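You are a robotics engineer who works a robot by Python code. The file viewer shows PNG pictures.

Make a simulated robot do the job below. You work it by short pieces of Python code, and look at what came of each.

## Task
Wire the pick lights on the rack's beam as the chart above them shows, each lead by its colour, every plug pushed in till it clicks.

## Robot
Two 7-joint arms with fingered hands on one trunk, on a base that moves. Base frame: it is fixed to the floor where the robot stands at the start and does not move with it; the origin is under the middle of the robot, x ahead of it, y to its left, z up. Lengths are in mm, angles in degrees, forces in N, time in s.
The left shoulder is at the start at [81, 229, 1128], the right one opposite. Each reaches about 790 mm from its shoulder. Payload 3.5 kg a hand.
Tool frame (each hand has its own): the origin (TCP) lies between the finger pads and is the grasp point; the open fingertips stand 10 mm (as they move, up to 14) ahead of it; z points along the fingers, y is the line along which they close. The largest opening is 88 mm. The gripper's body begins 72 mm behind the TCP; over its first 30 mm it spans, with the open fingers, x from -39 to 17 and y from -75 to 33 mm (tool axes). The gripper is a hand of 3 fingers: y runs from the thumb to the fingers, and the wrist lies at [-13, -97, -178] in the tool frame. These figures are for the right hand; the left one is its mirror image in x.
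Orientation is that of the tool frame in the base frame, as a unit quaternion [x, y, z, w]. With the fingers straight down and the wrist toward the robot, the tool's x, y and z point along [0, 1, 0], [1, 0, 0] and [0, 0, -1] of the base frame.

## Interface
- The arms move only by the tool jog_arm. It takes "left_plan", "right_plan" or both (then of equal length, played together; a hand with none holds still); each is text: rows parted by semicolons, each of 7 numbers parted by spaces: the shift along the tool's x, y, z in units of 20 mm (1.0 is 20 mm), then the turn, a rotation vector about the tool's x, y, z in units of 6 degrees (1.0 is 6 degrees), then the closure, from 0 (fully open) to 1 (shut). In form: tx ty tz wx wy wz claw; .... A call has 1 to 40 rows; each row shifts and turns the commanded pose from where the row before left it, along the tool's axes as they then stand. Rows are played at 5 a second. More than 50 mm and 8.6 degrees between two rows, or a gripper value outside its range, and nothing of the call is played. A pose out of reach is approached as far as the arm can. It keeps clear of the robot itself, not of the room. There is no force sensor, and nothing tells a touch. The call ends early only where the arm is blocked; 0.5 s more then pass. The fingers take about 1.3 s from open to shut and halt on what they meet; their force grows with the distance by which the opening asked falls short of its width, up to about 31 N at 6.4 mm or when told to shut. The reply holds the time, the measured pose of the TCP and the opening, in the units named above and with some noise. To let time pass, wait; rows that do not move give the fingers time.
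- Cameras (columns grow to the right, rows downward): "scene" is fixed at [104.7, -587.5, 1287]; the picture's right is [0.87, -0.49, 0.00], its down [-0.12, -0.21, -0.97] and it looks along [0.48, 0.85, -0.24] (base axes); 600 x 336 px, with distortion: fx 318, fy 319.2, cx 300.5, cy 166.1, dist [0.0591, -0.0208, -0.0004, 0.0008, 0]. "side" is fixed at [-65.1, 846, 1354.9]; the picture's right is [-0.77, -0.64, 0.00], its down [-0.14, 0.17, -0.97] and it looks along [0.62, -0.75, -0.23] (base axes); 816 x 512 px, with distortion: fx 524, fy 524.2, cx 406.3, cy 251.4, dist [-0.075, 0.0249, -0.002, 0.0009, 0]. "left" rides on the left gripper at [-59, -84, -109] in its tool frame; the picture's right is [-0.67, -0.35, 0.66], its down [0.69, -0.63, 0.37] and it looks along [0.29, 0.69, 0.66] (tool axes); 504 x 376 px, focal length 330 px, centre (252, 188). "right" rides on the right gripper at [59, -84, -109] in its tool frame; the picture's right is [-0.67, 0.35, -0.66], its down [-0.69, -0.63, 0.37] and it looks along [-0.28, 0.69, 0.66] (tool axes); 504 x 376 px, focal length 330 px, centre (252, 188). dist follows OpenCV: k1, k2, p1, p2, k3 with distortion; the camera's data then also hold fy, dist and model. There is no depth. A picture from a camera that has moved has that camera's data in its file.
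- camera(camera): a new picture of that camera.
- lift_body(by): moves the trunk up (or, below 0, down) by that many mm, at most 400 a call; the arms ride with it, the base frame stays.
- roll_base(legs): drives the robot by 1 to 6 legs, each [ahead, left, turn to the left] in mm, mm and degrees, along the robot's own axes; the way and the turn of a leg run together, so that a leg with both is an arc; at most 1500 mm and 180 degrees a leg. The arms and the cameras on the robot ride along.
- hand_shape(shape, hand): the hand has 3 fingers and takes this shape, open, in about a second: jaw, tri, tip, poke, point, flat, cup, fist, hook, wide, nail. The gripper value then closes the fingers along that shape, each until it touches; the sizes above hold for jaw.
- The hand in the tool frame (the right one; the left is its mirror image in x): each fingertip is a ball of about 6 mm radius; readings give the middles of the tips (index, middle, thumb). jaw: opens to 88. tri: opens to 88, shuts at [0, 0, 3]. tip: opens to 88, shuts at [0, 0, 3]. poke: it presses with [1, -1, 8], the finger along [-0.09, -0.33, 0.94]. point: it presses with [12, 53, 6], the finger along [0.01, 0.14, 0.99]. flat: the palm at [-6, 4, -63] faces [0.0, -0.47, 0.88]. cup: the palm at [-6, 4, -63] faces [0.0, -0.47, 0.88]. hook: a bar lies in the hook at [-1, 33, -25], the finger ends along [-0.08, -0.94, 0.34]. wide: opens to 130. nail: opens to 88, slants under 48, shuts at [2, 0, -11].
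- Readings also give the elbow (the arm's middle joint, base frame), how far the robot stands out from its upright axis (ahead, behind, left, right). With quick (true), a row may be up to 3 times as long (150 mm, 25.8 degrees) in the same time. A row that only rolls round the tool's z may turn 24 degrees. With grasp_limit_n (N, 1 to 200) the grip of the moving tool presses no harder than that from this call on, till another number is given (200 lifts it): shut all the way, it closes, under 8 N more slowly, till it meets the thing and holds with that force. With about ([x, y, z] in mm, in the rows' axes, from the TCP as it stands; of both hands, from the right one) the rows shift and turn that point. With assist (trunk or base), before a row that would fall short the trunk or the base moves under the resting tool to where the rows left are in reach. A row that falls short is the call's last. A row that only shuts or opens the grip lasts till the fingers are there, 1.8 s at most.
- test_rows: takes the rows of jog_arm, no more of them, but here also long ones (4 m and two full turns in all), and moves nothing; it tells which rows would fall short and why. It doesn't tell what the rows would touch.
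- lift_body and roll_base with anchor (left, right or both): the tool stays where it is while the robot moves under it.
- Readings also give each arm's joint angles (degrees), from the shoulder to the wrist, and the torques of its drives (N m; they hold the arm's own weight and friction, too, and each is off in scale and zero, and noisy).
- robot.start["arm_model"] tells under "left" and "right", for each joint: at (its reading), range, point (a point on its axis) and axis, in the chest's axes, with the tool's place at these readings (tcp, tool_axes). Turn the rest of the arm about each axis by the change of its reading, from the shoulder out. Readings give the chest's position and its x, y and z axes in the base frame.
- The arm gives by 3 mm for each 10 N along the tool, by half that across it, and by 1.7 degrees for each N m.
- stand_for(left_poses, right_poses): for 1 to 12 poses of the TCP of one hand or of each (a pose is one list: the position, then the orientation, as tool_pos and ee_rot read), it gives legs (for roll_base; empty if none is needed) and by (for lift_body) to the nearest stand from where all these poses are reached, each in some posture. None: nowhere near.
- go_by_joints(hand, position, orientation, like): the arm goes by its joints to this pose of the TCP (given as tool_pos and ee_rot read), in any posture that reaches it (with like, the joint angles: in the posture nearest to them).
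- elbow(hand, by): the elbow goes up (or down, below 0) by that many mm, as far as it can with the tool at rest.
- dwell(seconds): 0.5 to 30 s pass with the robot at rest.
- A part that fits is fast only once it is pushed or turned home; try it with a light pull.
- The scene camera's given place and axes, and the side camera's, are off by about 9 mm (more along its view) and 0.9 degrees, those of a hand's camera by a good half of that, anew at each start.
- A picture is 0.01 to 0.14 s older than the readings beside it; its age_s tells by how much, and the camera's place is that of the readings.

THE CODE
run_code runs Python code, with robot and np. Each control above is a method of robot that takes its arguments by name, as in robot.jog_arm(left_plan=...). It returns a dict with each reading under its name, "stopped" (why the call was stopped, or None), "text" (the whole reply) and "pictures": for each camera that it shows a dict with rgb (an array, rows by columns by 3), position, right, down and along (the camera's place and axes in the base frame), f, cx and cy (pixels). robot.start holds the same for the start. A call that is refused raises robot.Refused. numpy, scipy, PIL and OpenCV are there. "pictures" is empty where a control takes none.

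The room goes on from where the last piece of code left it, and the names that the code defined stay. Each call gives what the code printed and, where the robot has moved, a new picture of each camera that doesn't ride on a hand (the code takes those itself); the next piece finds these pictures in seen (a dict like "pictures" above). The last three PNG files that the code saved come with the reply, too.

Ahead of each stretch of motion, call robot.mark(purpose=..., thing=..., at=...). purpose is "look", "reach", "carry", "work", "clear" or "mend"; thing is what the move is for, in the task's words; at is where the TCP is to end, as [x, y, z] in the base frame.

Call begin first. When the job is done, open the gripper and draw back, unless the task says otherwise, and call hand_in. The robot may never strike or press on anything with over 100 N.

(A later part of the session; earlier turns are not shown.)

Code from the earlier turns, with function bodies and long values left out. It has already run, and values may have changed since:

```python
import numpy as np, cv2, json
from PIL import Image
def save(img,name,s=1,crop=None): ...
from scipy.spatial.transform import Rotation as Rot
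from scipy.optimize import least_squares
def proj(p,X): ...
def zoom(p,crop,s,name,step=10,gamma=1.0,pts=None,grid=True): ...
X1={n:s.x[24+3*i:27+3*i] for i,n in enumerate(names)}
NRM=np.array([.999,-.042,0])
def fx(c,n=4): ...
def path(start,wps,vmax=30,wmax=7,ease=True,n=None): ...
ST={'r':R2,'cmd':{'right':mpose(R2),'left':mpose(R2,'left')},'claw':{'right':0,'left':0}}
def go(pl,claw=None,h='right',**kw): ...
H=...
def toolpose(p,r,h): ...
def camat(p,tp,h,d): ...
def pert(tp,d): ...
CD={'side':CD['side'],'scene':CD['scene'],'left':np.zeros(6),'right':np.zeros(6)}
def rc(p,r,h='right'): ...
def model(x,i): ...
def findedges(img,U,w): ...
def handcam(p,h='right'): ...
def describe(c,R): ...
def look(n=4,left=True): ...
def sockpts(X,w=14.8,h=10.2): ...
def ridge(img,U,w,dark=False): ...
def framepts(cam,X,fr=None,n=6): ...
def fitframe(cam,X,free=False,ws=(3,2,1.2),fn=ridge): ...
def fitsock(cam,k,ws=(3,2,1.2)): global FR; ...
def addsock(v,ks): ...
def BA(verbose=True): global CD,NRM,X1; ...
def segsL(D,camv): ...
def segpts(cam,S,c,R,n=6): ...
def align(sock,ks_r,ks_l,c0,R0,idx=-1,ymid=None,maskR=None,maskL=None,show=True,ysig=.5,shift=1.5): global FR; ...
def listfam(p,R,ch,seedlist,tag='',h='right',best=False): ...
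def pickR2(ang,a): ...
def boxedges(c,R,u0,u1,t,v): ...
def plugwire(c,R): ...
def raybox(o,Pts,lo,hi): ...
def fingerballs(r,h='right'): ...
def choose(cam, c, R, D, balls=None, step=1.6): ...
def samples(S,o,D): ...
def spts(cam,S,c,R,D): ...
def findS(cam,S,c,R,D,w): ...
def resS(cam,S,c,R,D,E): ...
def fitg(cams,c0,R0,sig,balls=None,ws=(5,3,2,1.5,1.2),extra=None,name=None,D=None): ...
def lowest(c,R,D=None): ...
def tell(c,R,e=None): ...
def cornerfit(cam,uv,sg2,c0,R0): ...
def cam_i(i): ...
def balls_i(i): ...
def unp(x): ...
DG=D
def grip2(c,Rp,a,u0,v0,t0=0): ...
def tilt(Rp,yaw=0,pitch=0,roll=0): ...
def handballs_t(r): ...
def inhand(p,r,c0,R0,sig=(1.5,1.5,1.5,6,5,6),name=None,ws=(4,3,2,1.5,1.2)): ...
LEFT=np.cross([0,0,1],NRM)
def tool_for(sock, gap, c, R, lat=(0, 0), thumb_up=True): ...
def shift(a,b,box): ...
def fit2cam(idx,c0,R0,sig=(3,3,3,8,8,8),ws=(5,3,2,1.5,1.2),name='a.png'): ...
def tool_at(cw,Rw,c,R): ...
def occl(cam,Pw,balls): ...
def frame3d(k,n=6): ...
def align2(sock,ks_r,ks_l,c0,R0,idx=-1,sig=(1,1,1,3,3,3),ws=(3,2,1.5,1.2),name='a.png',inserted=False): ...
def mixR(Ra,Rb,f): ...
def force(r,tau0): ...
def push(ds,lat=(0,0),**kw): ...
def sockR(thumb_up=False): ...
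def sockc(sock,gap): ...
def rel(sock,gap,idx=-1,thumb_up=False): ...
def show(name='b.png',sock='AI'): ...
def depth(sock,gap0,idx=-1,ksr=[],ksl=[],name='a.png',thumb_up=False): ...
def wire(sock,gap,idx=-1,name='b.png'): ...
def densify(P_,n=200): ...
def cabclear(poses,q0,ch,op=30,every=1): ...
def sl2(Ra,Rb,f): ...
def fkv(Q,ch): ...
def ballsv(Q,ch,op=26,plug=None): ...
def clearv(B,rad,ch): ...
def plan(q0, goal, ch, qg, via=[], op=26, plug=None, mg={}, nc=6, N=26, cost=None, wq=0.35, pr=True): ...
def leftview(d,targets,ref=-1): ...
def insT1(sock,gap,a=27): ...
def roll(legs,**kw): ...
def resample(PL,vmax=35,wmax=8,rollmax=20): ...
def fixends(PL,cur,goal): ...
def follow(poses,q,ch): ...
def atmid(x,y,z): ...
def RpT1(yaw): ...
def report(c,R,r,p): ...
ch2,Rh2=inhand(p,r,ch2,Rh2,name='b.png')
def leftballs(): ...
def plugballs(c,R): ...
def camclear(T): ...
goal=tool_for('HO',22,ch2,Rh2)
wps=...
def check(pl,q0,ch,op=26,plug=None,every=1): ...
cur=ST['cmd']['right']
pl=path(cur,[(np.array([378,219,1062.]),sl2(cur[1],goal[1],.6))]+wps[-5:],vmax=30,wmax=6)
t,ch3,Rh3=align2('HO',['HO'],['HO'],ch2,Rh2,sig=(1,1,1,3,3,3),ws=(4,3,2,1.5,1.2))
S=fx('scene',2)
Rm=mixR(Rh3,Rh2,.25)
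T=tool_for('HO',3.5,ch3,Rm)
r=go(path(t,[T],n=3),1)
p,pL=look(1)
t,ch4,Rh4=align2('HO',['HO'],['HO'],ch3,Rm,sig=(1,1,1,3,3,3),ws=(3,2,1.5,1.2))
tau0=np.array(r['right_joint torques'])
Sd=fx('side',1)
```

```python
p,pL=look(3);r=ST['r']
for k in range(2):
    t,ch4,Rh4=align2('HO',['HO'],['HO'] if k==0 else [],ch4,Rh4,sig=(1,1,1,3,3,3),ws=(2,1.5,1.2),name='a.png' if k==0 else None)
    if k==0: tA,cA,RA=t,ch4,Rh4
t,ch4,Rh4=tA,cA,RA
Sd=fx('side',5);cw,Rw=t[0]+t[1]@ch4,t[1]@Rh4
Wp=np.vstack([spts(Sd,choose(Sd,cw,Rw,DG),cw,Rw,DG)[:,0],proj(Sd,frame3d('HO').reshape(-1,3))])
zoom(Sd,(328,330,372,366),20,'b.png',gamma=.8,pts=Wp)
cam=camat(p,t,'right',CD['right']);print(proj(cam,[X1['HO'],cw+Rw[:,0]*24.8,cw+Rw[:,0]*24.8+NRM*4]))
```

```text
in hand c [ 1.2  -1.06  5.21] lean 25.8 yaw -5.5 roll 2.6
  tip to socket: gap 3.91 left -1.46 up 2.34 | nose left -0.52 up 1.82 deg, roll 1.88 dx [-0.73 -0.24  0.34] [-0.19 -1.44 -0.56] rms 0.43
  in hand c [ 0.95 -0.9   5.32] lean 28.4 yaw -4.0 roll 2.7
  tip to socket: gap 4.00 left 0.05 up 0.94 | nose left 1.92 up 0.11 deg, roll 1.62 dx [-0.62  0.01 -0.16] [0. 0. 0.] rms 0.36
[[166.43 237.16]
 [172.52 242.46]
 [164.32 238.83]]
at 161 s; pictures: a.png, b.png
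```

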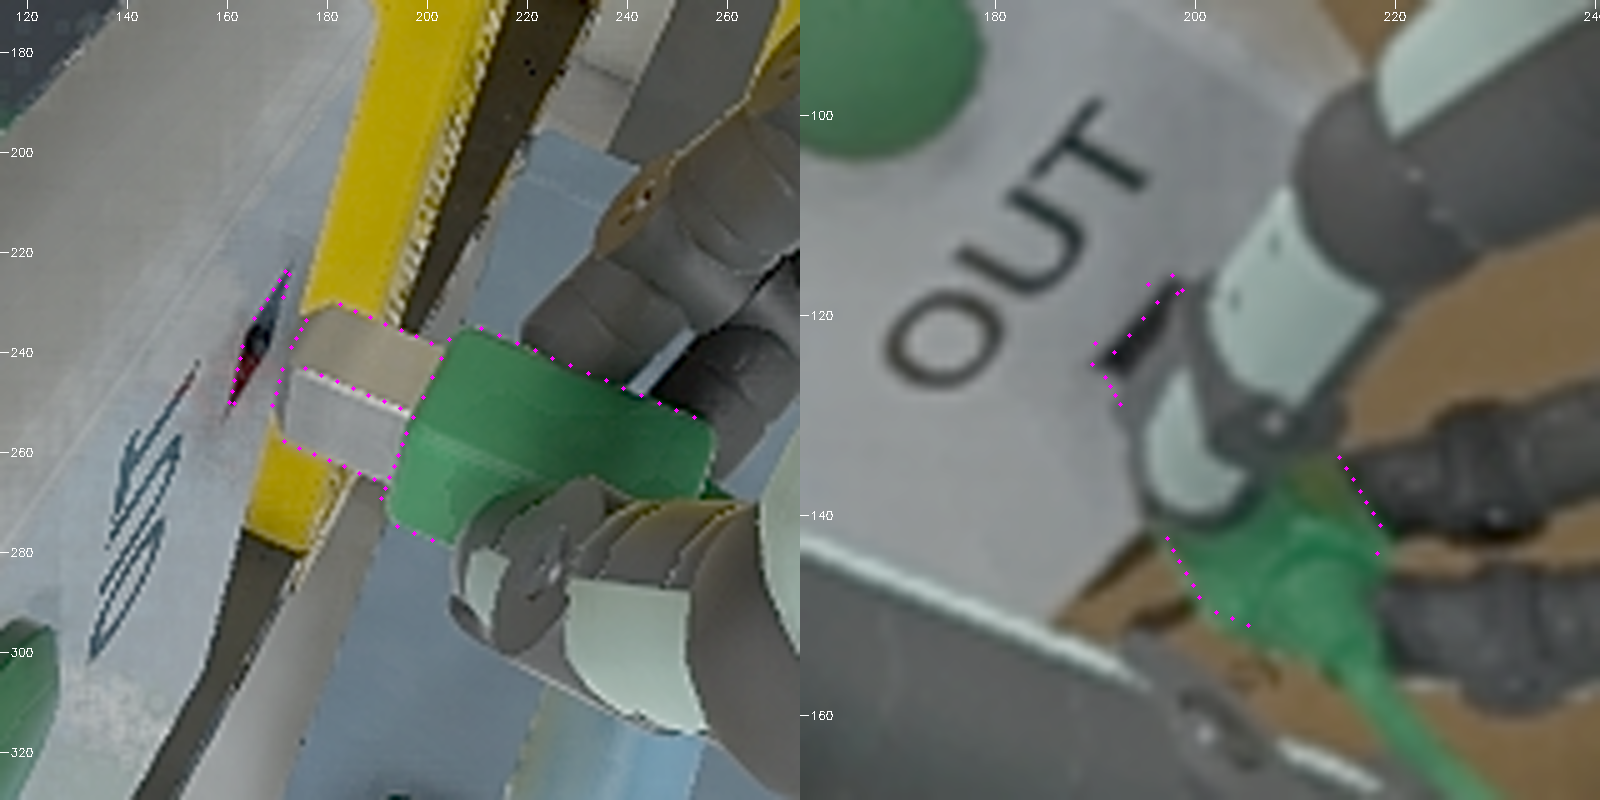

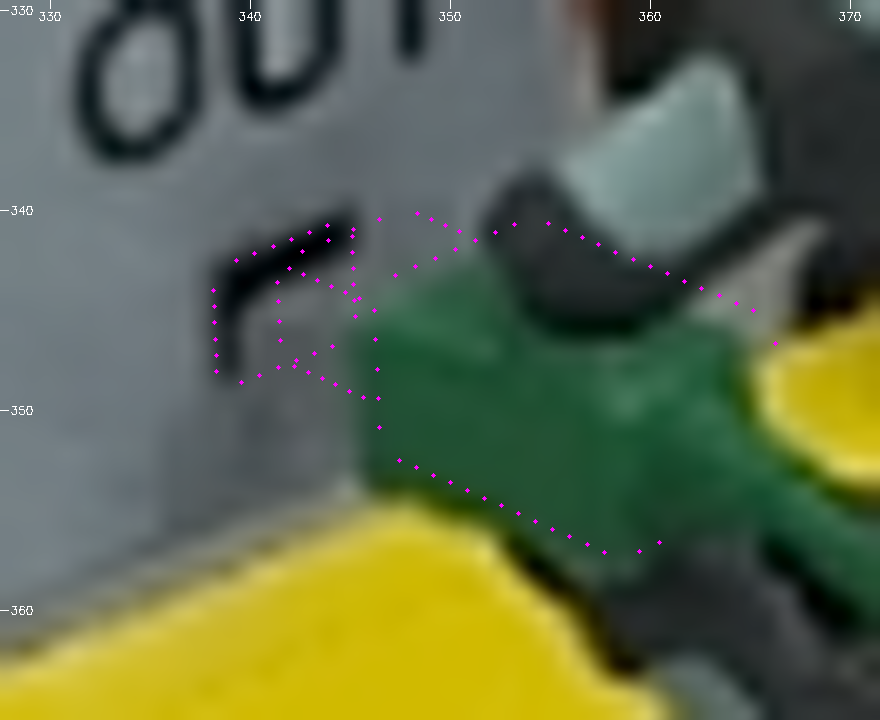

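```python
def align3(sock,views,c0,R0,idx=-1,sig=(1.5,1.5,1.5,3,3,3),ws=(3,2,1.5,1.2),name='a.png',inserted=False,bodyonly=('left','side','scene'),ycon=(-.7,.8),occ=None):
    # views: dict camera -> (picture or None, list of sockets whose frames are fitted)
    p,r,pL=H[idx];tpR=toolpose(p,r,'right');B0=fingerballs(r);keys=list(views)
    if 'left' in views: tpL=toolpose(pL,r,'left')
    def unpack(x):
        t=pert(tpR,x[:6]);cams=[]
        for k in keys:
            if k=='right': cams.append(camat(p,t,'right',CD['right']))
            elif k=='left': cams.append(camat(pL,pert(tpL,x[6:12]),'left',CD['left']))
            else:
                q=dict(views[k][0]);j=18 if k=='side' else 20;q['cx']=q['cx']+x[j];q['cy']=q['cy']+x[j+1];cams.append(q)
        c=c0+x[12:15];R=R0@Rot.from_rotvec(np.radians(x[15:18])).as_matrix()
        return t,cams,c,R,t[0]+t[1]@c,t[1]@R
    x=np.zeros(22);pri=np.r_[.8,.8,.8,.12,.12,.12,.8,.8,.8,.12,.12,.12,sig,.3,.3,.3,.3]
    for w in ws:
        t,cams,c,R,cw,Rw=unpack(x);B=B0.copy();B[:,:3]=B[:,:3]@t[1].T+t[0]
        if occ is not None: B=np.vstack([B,occ])
        PB_=np.array([(*(cw+Rw[:,0]*u),rr) for u,rr in [(-30,5),(-18,7),(-8,11),(0,11),(8,11),(15,7),(20,7)]])
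        FI=[];wk=[w if k in('right','left') else min(w,2) for k in keys]
        for i,(cam,k_) in enumerate(zip(cams,keys)):
            for k in views[k_][1]:
                F3=frame3d(k);U=proj(cam,F3.reshape(-1,3)).reshape(4,-1,2);E=(findedges if k=='HO' else ridge)(cam['rgb'],U,wk[i]);hh,ww=cam['rgb'].shape[:2]
                ok=occl(cam,F3.reshape(-1,3),np.vstack([B+[0,0,0,1],PB_])).reshape(4,-1)&(U[...,0]>3)&(U[...,0]<ww-4)&(U[...,1]>3)&(U[...,1]<hh-4)
                FI.append((i,F3,E,ok/(.5 if k=='HO' else .3)))
        Ss=[choose(cam,cw,Rw,DG,B) for cam in cams]
        Ss=[S[S[:,0]==0] if (inserted or k in bodyonly) else S for S,k in zip(Ss,keys)]
        Es=[findS(cam,S,cw,Rw,DG,w_) if len(S) else None for cam,S,w_ in zip(cams,Ss,wk)]
        def res(x):
            t,cams,c,R,cw,Rw=unpack(x)
            return np.concatenate([(((proj(cams[i],F3.reshape(-1,3)).reshape(4,-1,2)-E[0])*E[1]).sum(-1)*E[2]*wt).ravel() for i,F3,E,wt in FI]+[resS(cam,S,cw,Rw,DG,E)/.6 for cam,S,E in zip(cams,Ss,Es) if len(S)]+[x/pri,[(c[1]-ycon[0])/ycon[1]]])
        s=least_squares(res,x,loss='soft_l1',f_scale=.8,max_nfev=8);x=s.x
    t,cams,c,R,cw,Rw=unpack(x);n=R[:,0]
    print('  in hand c',c,'lean %.1f yaw %.1f roll %.1f'%(np.degrees(np.arctan2(n[2],abs(n[0]))),np.degrees(np.arcsin(n[1])),np.degrees(np.arcsin(R[1,2]))))
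    d=cw+Rw[:,0]*(DG[0]/2+DG[6])-X1[sock]
    print('  tip to socket: gap %.2f left %.2f up %.2f | nose left %.2f up %.2f deg, roll %.2f'%(-d@NRM,d@LEFT,d[2],np.degrees(Rw[:,0]@LEFT),np.degrees(Rw[2,0]),np.degrees(Rw[2,2])),'dx',x[:3],x[6:9],x[18:],'rms',np.std(s.fun).round(2))
    if name:
        out=[]
        for i,(cam,k) in enumerate(zip(cams,keys)):
            half={'right':60,'left':30,'side':20,'scene':15}[k];hh,ww=cam['rgb'].shape[:2]
            u=proj(cam,(cw+X1[sock])/2)[0].round().astype(int);u=np.clip(u,[half,half],[ww-half,hh-half])
            pts=[proj(cam,F3.reshape(-1,3))[wt.ravel()>0] for j,F3,E,wt in FI if j==i]+([spts(cam,Ss[i],cw,Rw,DG)[:,0]] if len(Ss[i]) else [])
            out.append(zoom(cam,(u[0]-half,u[1]-half,u[0]+half,u[1]+half),300//half,None,step=20,gamma=.6,pts=np.vstack(pts) if pts else None))
        Image.fromarray(np.hstack(out)).save(name)
    return t,c,R
tB,cB,RB=align3('HO',{'right':(None,['HO']),'side':(Sd,['HO'])},ch3,mixR(Rh3,Rh4,.5),name='b.png')
t,ch5,Rh5=align3('HO',{'right':(None,['HO']),'left':(None,['HO']),'side':(Sd,['HO'])},cB,RB,ws=(2,1.5,1.2))
```

```text
  in hand c [ 0.61 -0.06  6.55] lean 27.3 yaw -5.0 roll 3.2
  tip to socket: gap 3.74 left 1.06 up 0.04 | nose left 0.94 up 1.17 deg, roll 1.23 dx [-0.55  0.26 -0.56] [-0. -0. -0.] [-0.12 -0.09  0.    0.  ] rms 0.45
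  in hand c [0.56 0.04 6.71] lean 27.3 yaw -4.9 roll 3.0
  tip to socket: gap 3.75 left 1.17 up 0.07 | nose left 0.98 up 1.10 deg, roll 1.40 dx [-0.58  0.2  -0.39] [ 0.44 -0.99  0.07] [-0.1  -0.11  0.    0.  ] rms 0.43
at 161 s; pictures: b.png, a.png
```

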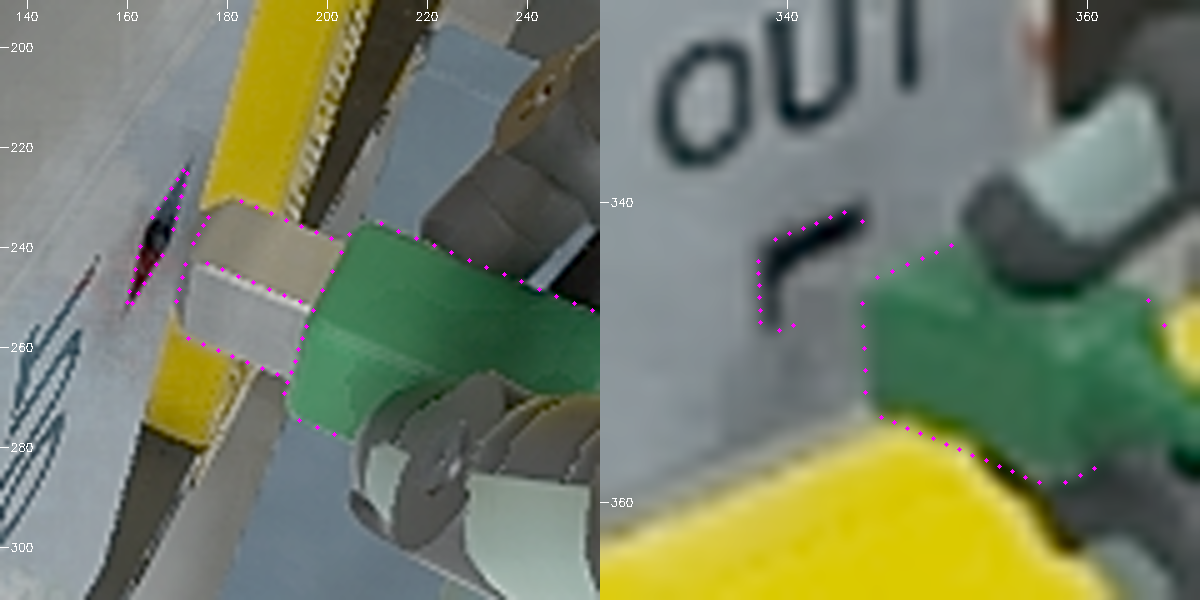

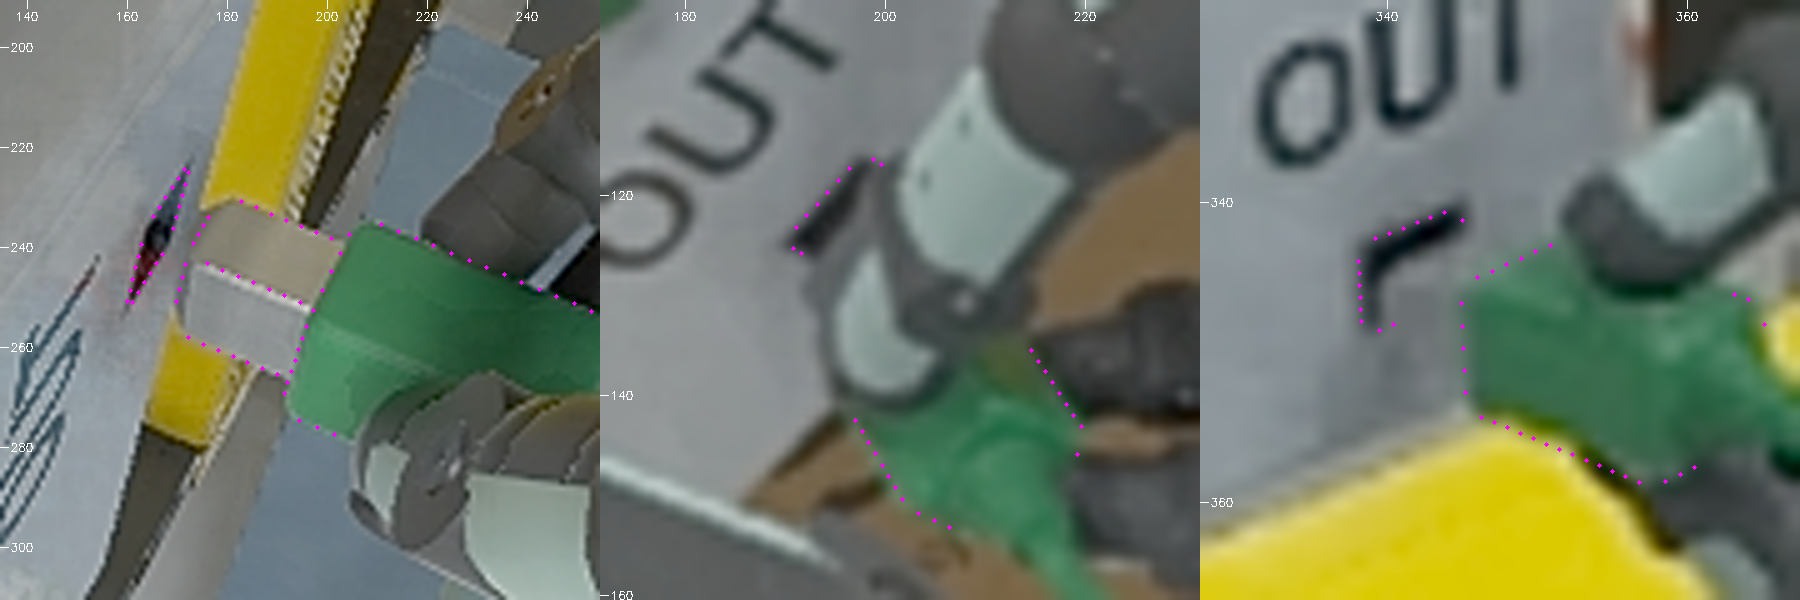

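```python
ST['cmd']['right']=t
pl=[tool_for('HO',g,ch5,Rh5) for g in (2.5,0,-3,-6,-7.5)]
r=go(pl,1)
print(force(r,tau0),r['right_fingertips'])
p,pL=look(1);Sd=fx('side',2)
t6,c6_,R6_=align3('HO',{'right':(None,['HO']),'side':(Sd,[])},ch5,Rh5,inserted=True,ws=(3,2,1.5,1.2))
```

```text
t 162.4 stopped None pos [421.7, 367.3, 1066.7] open 10.2 elb [296.0, -2.7, 1009.6] 
  q [116.6, 18.0, -36.5, 82.0, -142.3, 99.9, -6.2] tau [13.18, 5.39, 5.27, -1.09, -1.29, -1.0, 0.06] chest [-57.8, 172.9, 968.5] [-68.0, 386.0] {"right joints allow a turn about the tool's z of": [110.0, -90.0]}
  meas-cmd [-1.33 -2.58  0.61] [-0.07  0.2   0.23]
[5.89 1.4  1.1 ] [[5.4, 10.3, 3.4], [-10.0, 12.3, 3.5], [-2.0, -10.0, 1.9]]
  in hand c [-0.81  0.66  6.32] lean 25.7 yaw -8.8 roll 0.0
  tip to socket: gap -3.20 left -1.07 up 1.27 | nose left -1.17 up 3.84 deg, roll 3.15 dx [-1.05  0.75 -0.32] [-0. -0.  0.] [-0.12  0.02  0.    0.  ] rms 0.52
at 162 s; pictures: scene, side, a.png
```

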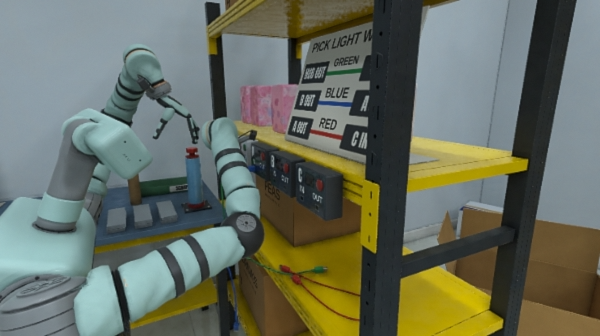

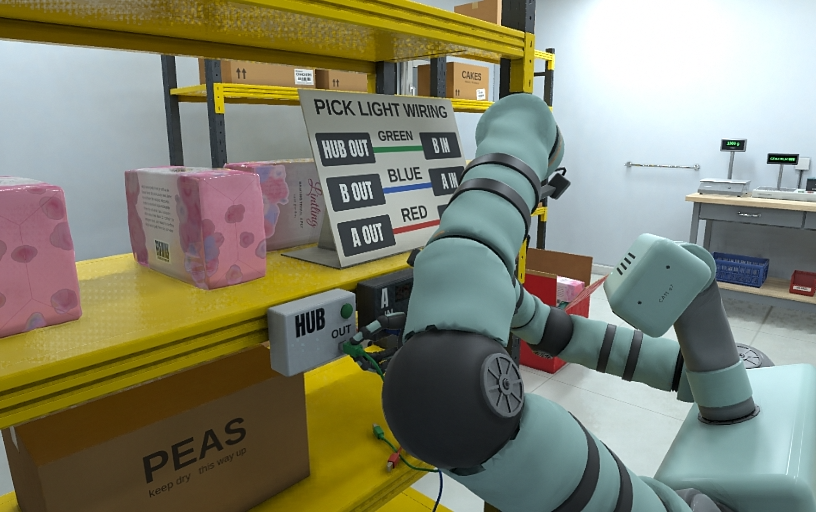

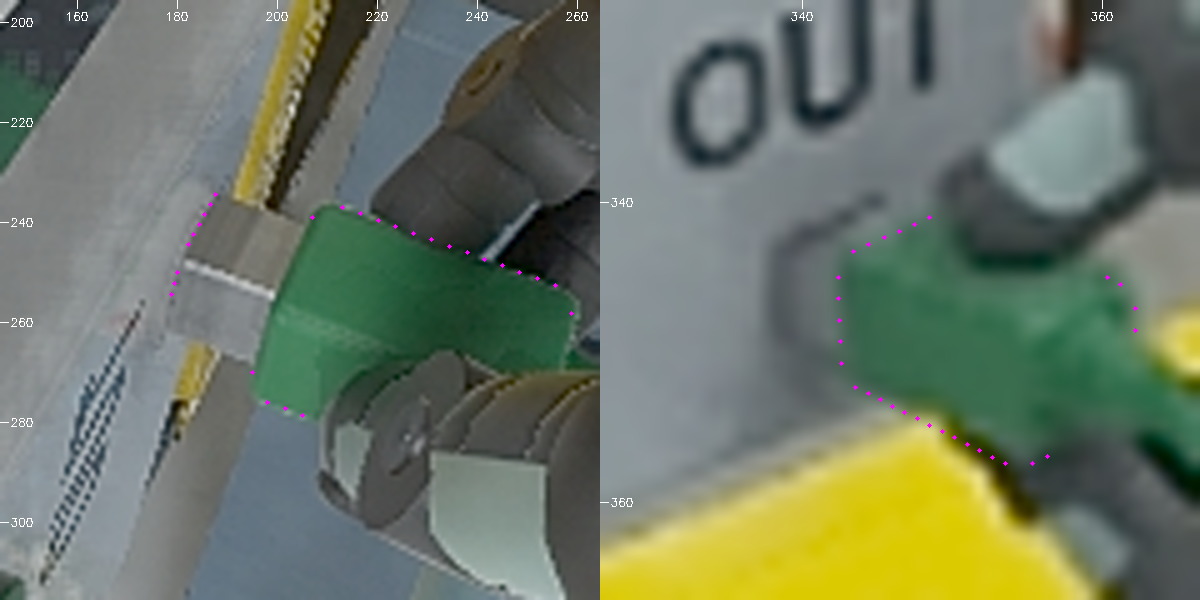

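```python
Rm=mixR(Rh5,R6_,.8)
pl=[tool_for('HO',g,c6_,Rm,lat=(1.5,0)) for g in (-6,-8.5,-11)]
print(pl[0][0]-ST['cmd']['right'][0])
r=go(pl,1,grasp_limit_n=24)
print(force(r,tau0),r['right_fingertips'])
p,pL=look(1);Sd=fx('side',2)
t7,c7_,R7_=align3('HO',{'right':(None,[]),'side':(Sd,[])},c6_,R6_,inserted=True,ws=(3,2,1.5,1.2))
```

```text
[0.18 1.14 0.35]
t 163.3 stopped None pos [426.1, 369.6, 1066.4] open 8.5 elb [294.4, 0.5, 999.1] 
  q [115.2, 17.2, -34.2, 80.1, -139.9, 98.5, -6.9] tau [14.1, 6.1, 5.28, -1.67, -1.65, -1.39, -0.02] chest [-60.4, 172.1, 969.4] [-68.0, 386.0] {"right joints allow a turn about the tool's z of": [110.0, -100.0]}
  meas-cmd [-2.1  -1.22 -0.04] [0.05 0.27 0.1 ]
[7.75 2.59 2.22] [[5.4, 10.3, 3.4], [-10.0, 12.3, 3.5], [-2.0, -10.0, 1.9]]
  in hand c [-0.68  0.49  5.94] lean 24.5 yaw -8.2 roll 0.0
  tip to socket: gap -11.06 left 0.71 up -0.12 | nose left -1.22 up -0.09 deg, roll 0.77 dx [2.68 0.92 0.28] [0. 0. 0.] [-0.22 -0.05  0.    0.  ] rms 0.59
at 164 s; pictures: scene, side, a.png
```

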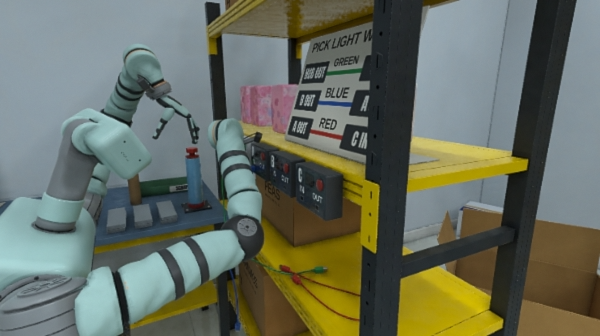

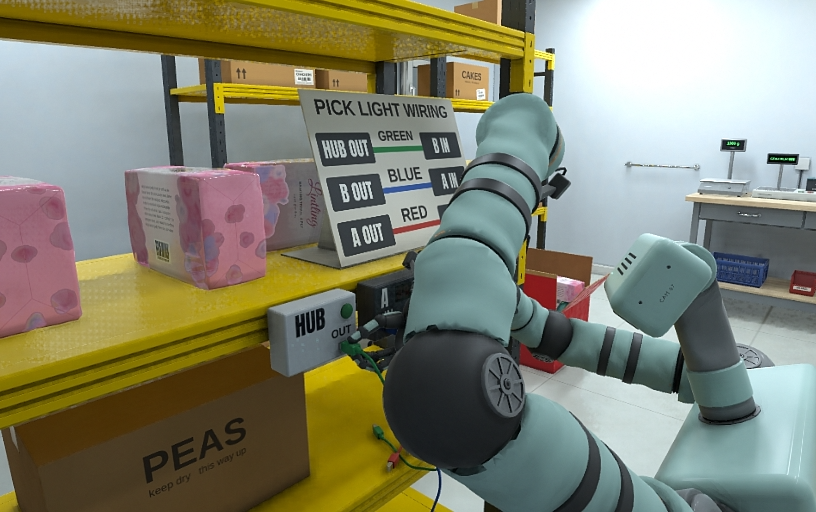

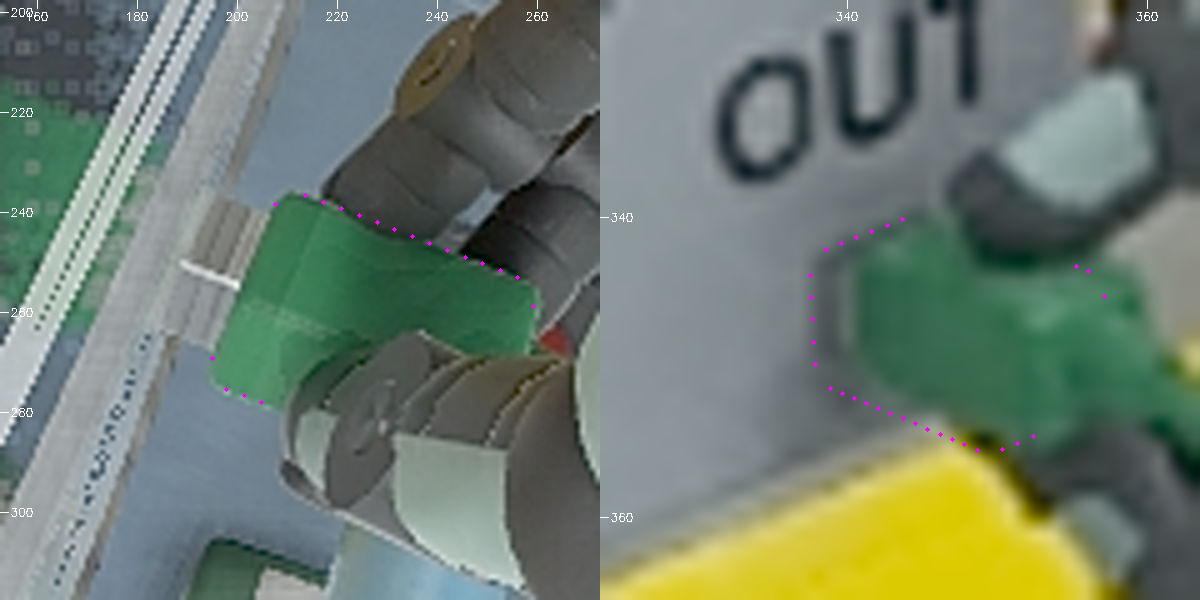

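```python
r=push([3,6,9,11],lat=(.8,0))
print(force(r,tau0),r['right_fingertips'])
p,pL=look(1);Sd=fx('side',2)
Image.fromarray(np.hstack([zoom(p,(160,200,280,320),5,None,step=20,gamma=.6),zoom(Sd,(325,325,365,365),15,None,gamma=.7)])).save('a.png')
```

```text
t 164.8 stopped None pos [433.3, 370.6, 1068.8] open 9.0 elb [293.1, 1.9, 999.8] 
  q [115.4, 17.0, -34.1, 77.8, -139.0, 97.8, -8.6] tau [12.97, 9.29, 5.88, -4.03, -3.34, -2.46, 0.12] chest [-60.8, 173.4, 968.0] [-68.0, 386.0] {"right joints allow a turn about the tool's z of": [110.0, -90.0]}
  meas-cmd [-5.93 -0.56  2.36] [-0.06  0.4   0.5 ]
[16.89  4.35  4.09] [[5.4, 10.3, 3.4], [-9.0, 13.5, 2.9], [-3.4, -8.4, 2.3]]
at 165 s; pictures: scene, side, a.png
```

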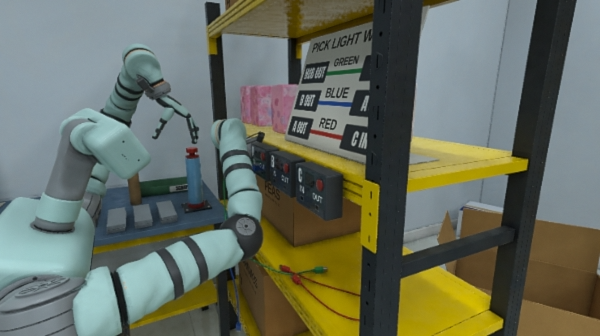

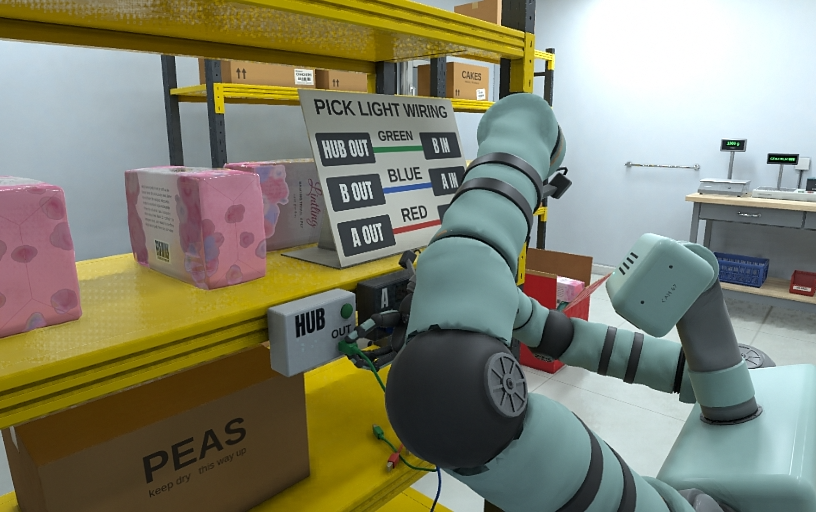

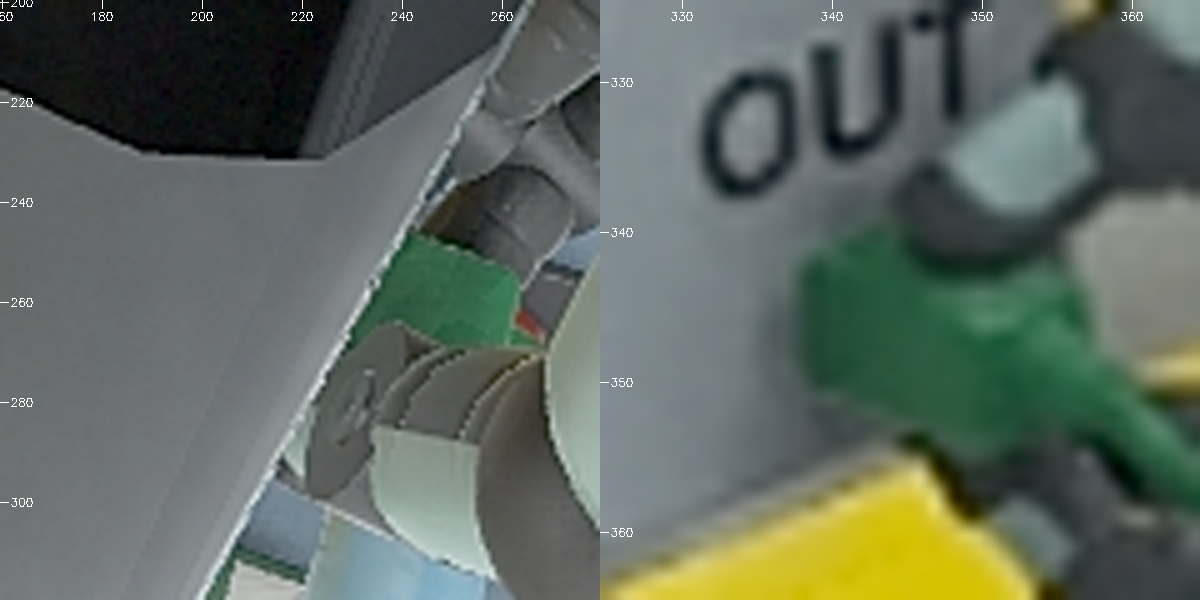

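```python
def overlay(sock,gap,cams,name='a.png'):
    out=[]
    for cam,half in cams:
        cw,Rw=sockc(sock,gap),sockR();S_=choose(cam,cw,Rw,DG);S_=S_[S_[:,0]==0];hh,ww=cam['rgb'].shape[:2]
        u=proj(cam,cw)[0].round().astype(int);u=np.clip(u,half,[ww-half,hh-half])
        out.append(zoom(cam,(u[0]-half,u[1]-half,u[0]+half,u[1]+half),600//(2*half),None,step=10,gamma=.6,pts=spts(cam,S_,cw,Rw,DG)[:,0]))
    Image.fromarray(np.hstack(out)).save(name)
p,pL=look(2);Sd=fx('side',4);r=ST['r'];S=fx('scene',3)
overlay('HO',-12.3,[(Sd,15),(rc(pL,r,'left'),25),(rc(p,r),60)])
zoom(S,(225,115,285,175),12,'b.png',gamma=.7)
```

```text
at 165 s; pictures: a.png, b.png
```

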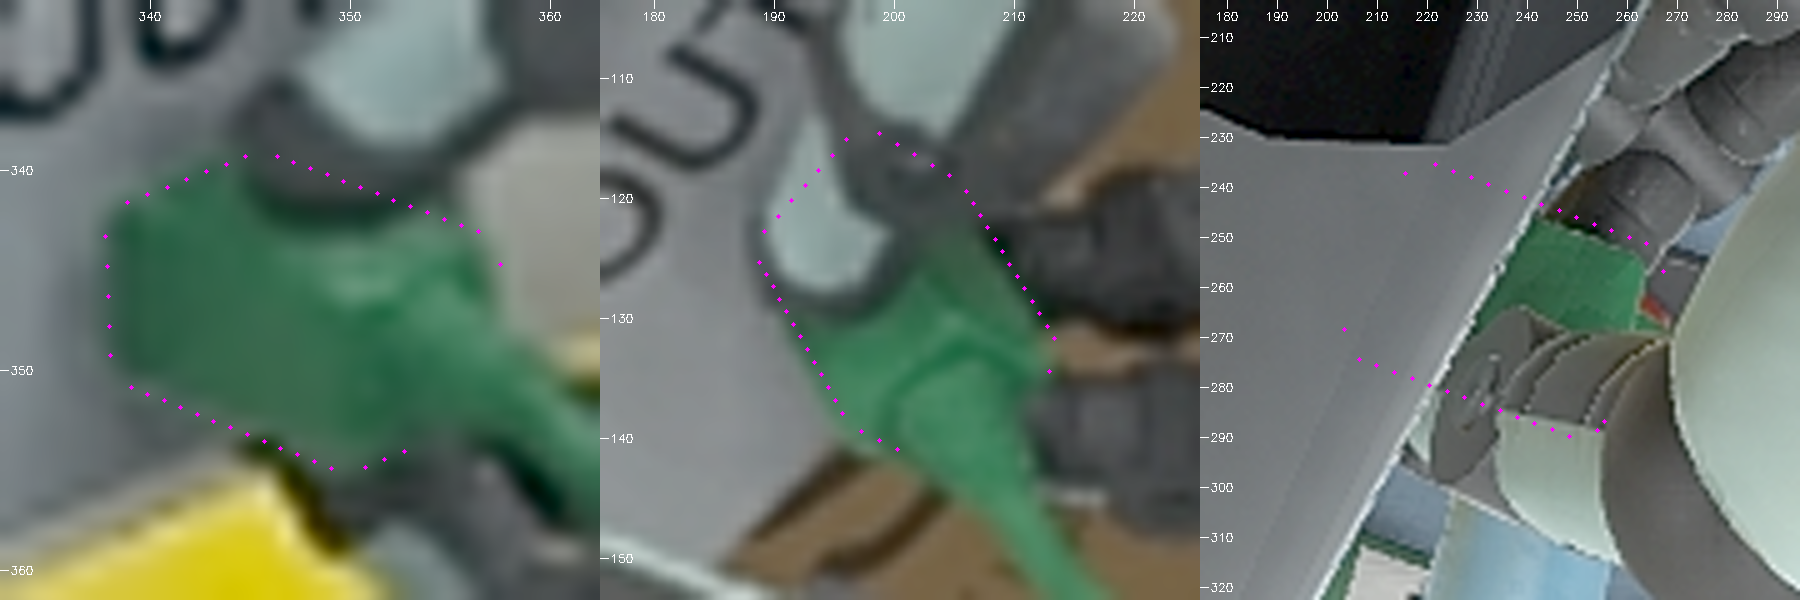

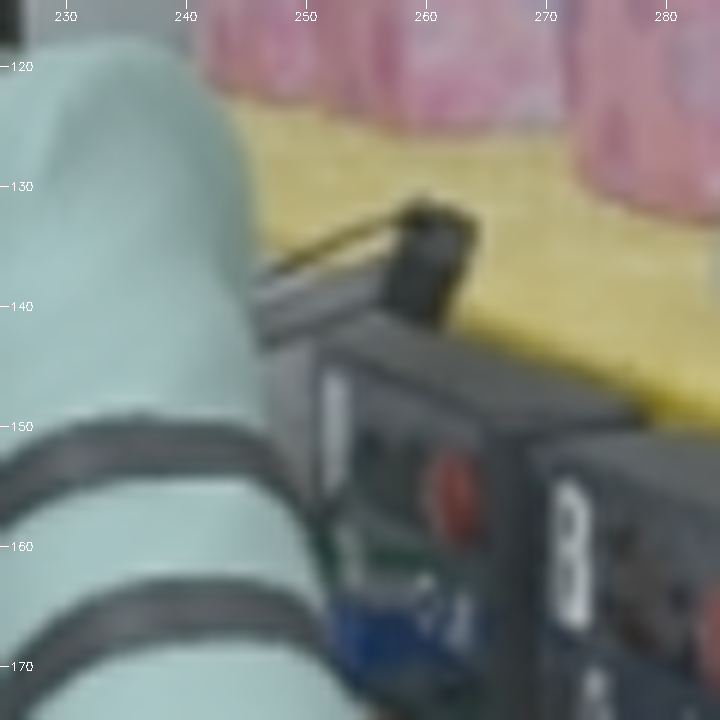

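```python
cur=ST['cmd']['right'];Sd0=Sd
robot.mark(purpose='work',thing='light pull on the green plug in HUB OUT',at=(cur[0]-NRM*15).round().tolist())
r=push([-5,-11,-15.5],lat=(-.8,0))
print(force(r,tau0),r['right_fingertips'])
p,pL=look(2);Sd=fx('side',4)
print(shift(Sd0,Sd,(334,339,343,353)))
overlay('HO',-12.3,[(Sd,15),(rc(pL,r,'left'),25),(rc(p,r),60)])
```

```text
t 165.9 stopped None pos [429.4, 371.7, 1066.6] open 8.2 elb [295.5, -0.6, 1003.1] 
  q [115.5, 17.3, -34.5, 80.4, -140.0, 98.2, -6.2] tau [15.97, -0.56, 4.07, 3.81, 1.56, 0.26, -0.17] chest [-55.9, 173.2, 968.1] [-68.0, 386.0] {"right joints allow a turn about the tool's z of": [110.0, -100.0]}
  meas-cmd [5.69 0.69 0.16] [ 0.09  0.18 -0.16]
[-9.1   0.85 -1.13] [[5.4, 10.3, 3.4], [-9.4, 12.3, 2.8], [-1.2, -9.7, 2.4]]
[-0.08  0.24]
at 166 s; pictures: scene, side, a.png
```

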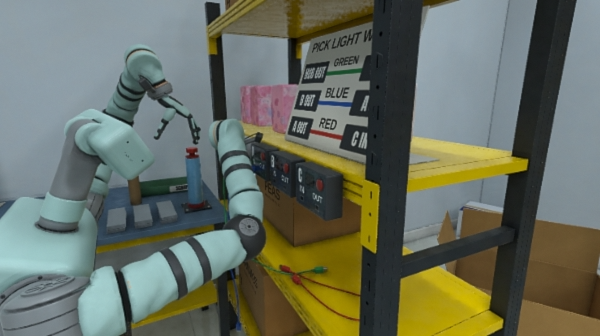

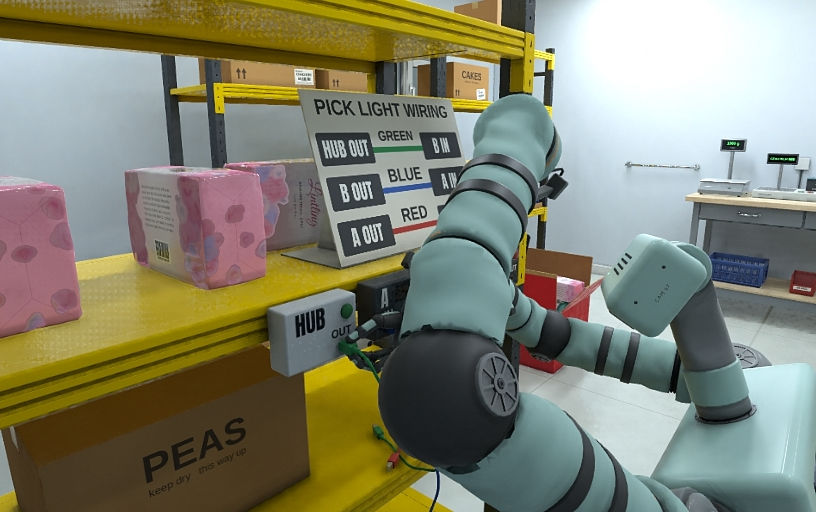

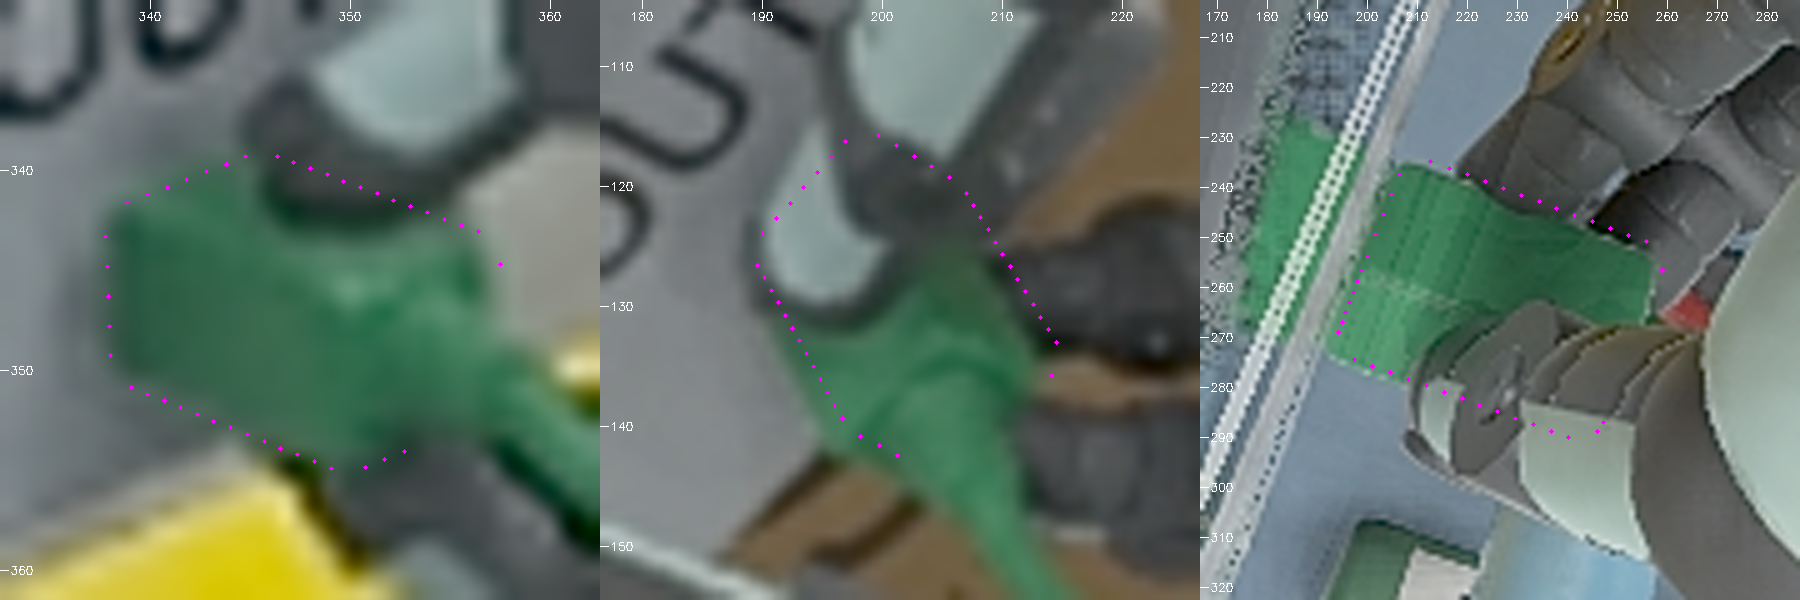

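```python
S=fx('scene',5);Sd=fx('side',5);camL=rc(pL,r,'left')
zoom(S,(215,240,365,336),9,'a.png',gamma=.8)
zoom(Sd,(350,400,470,512),9,'b.png',gamma=.8)
save(pL['rgb'],'c.png',2)
```

```text
at 166 s; pictures: a.png, b.png, c.png
```

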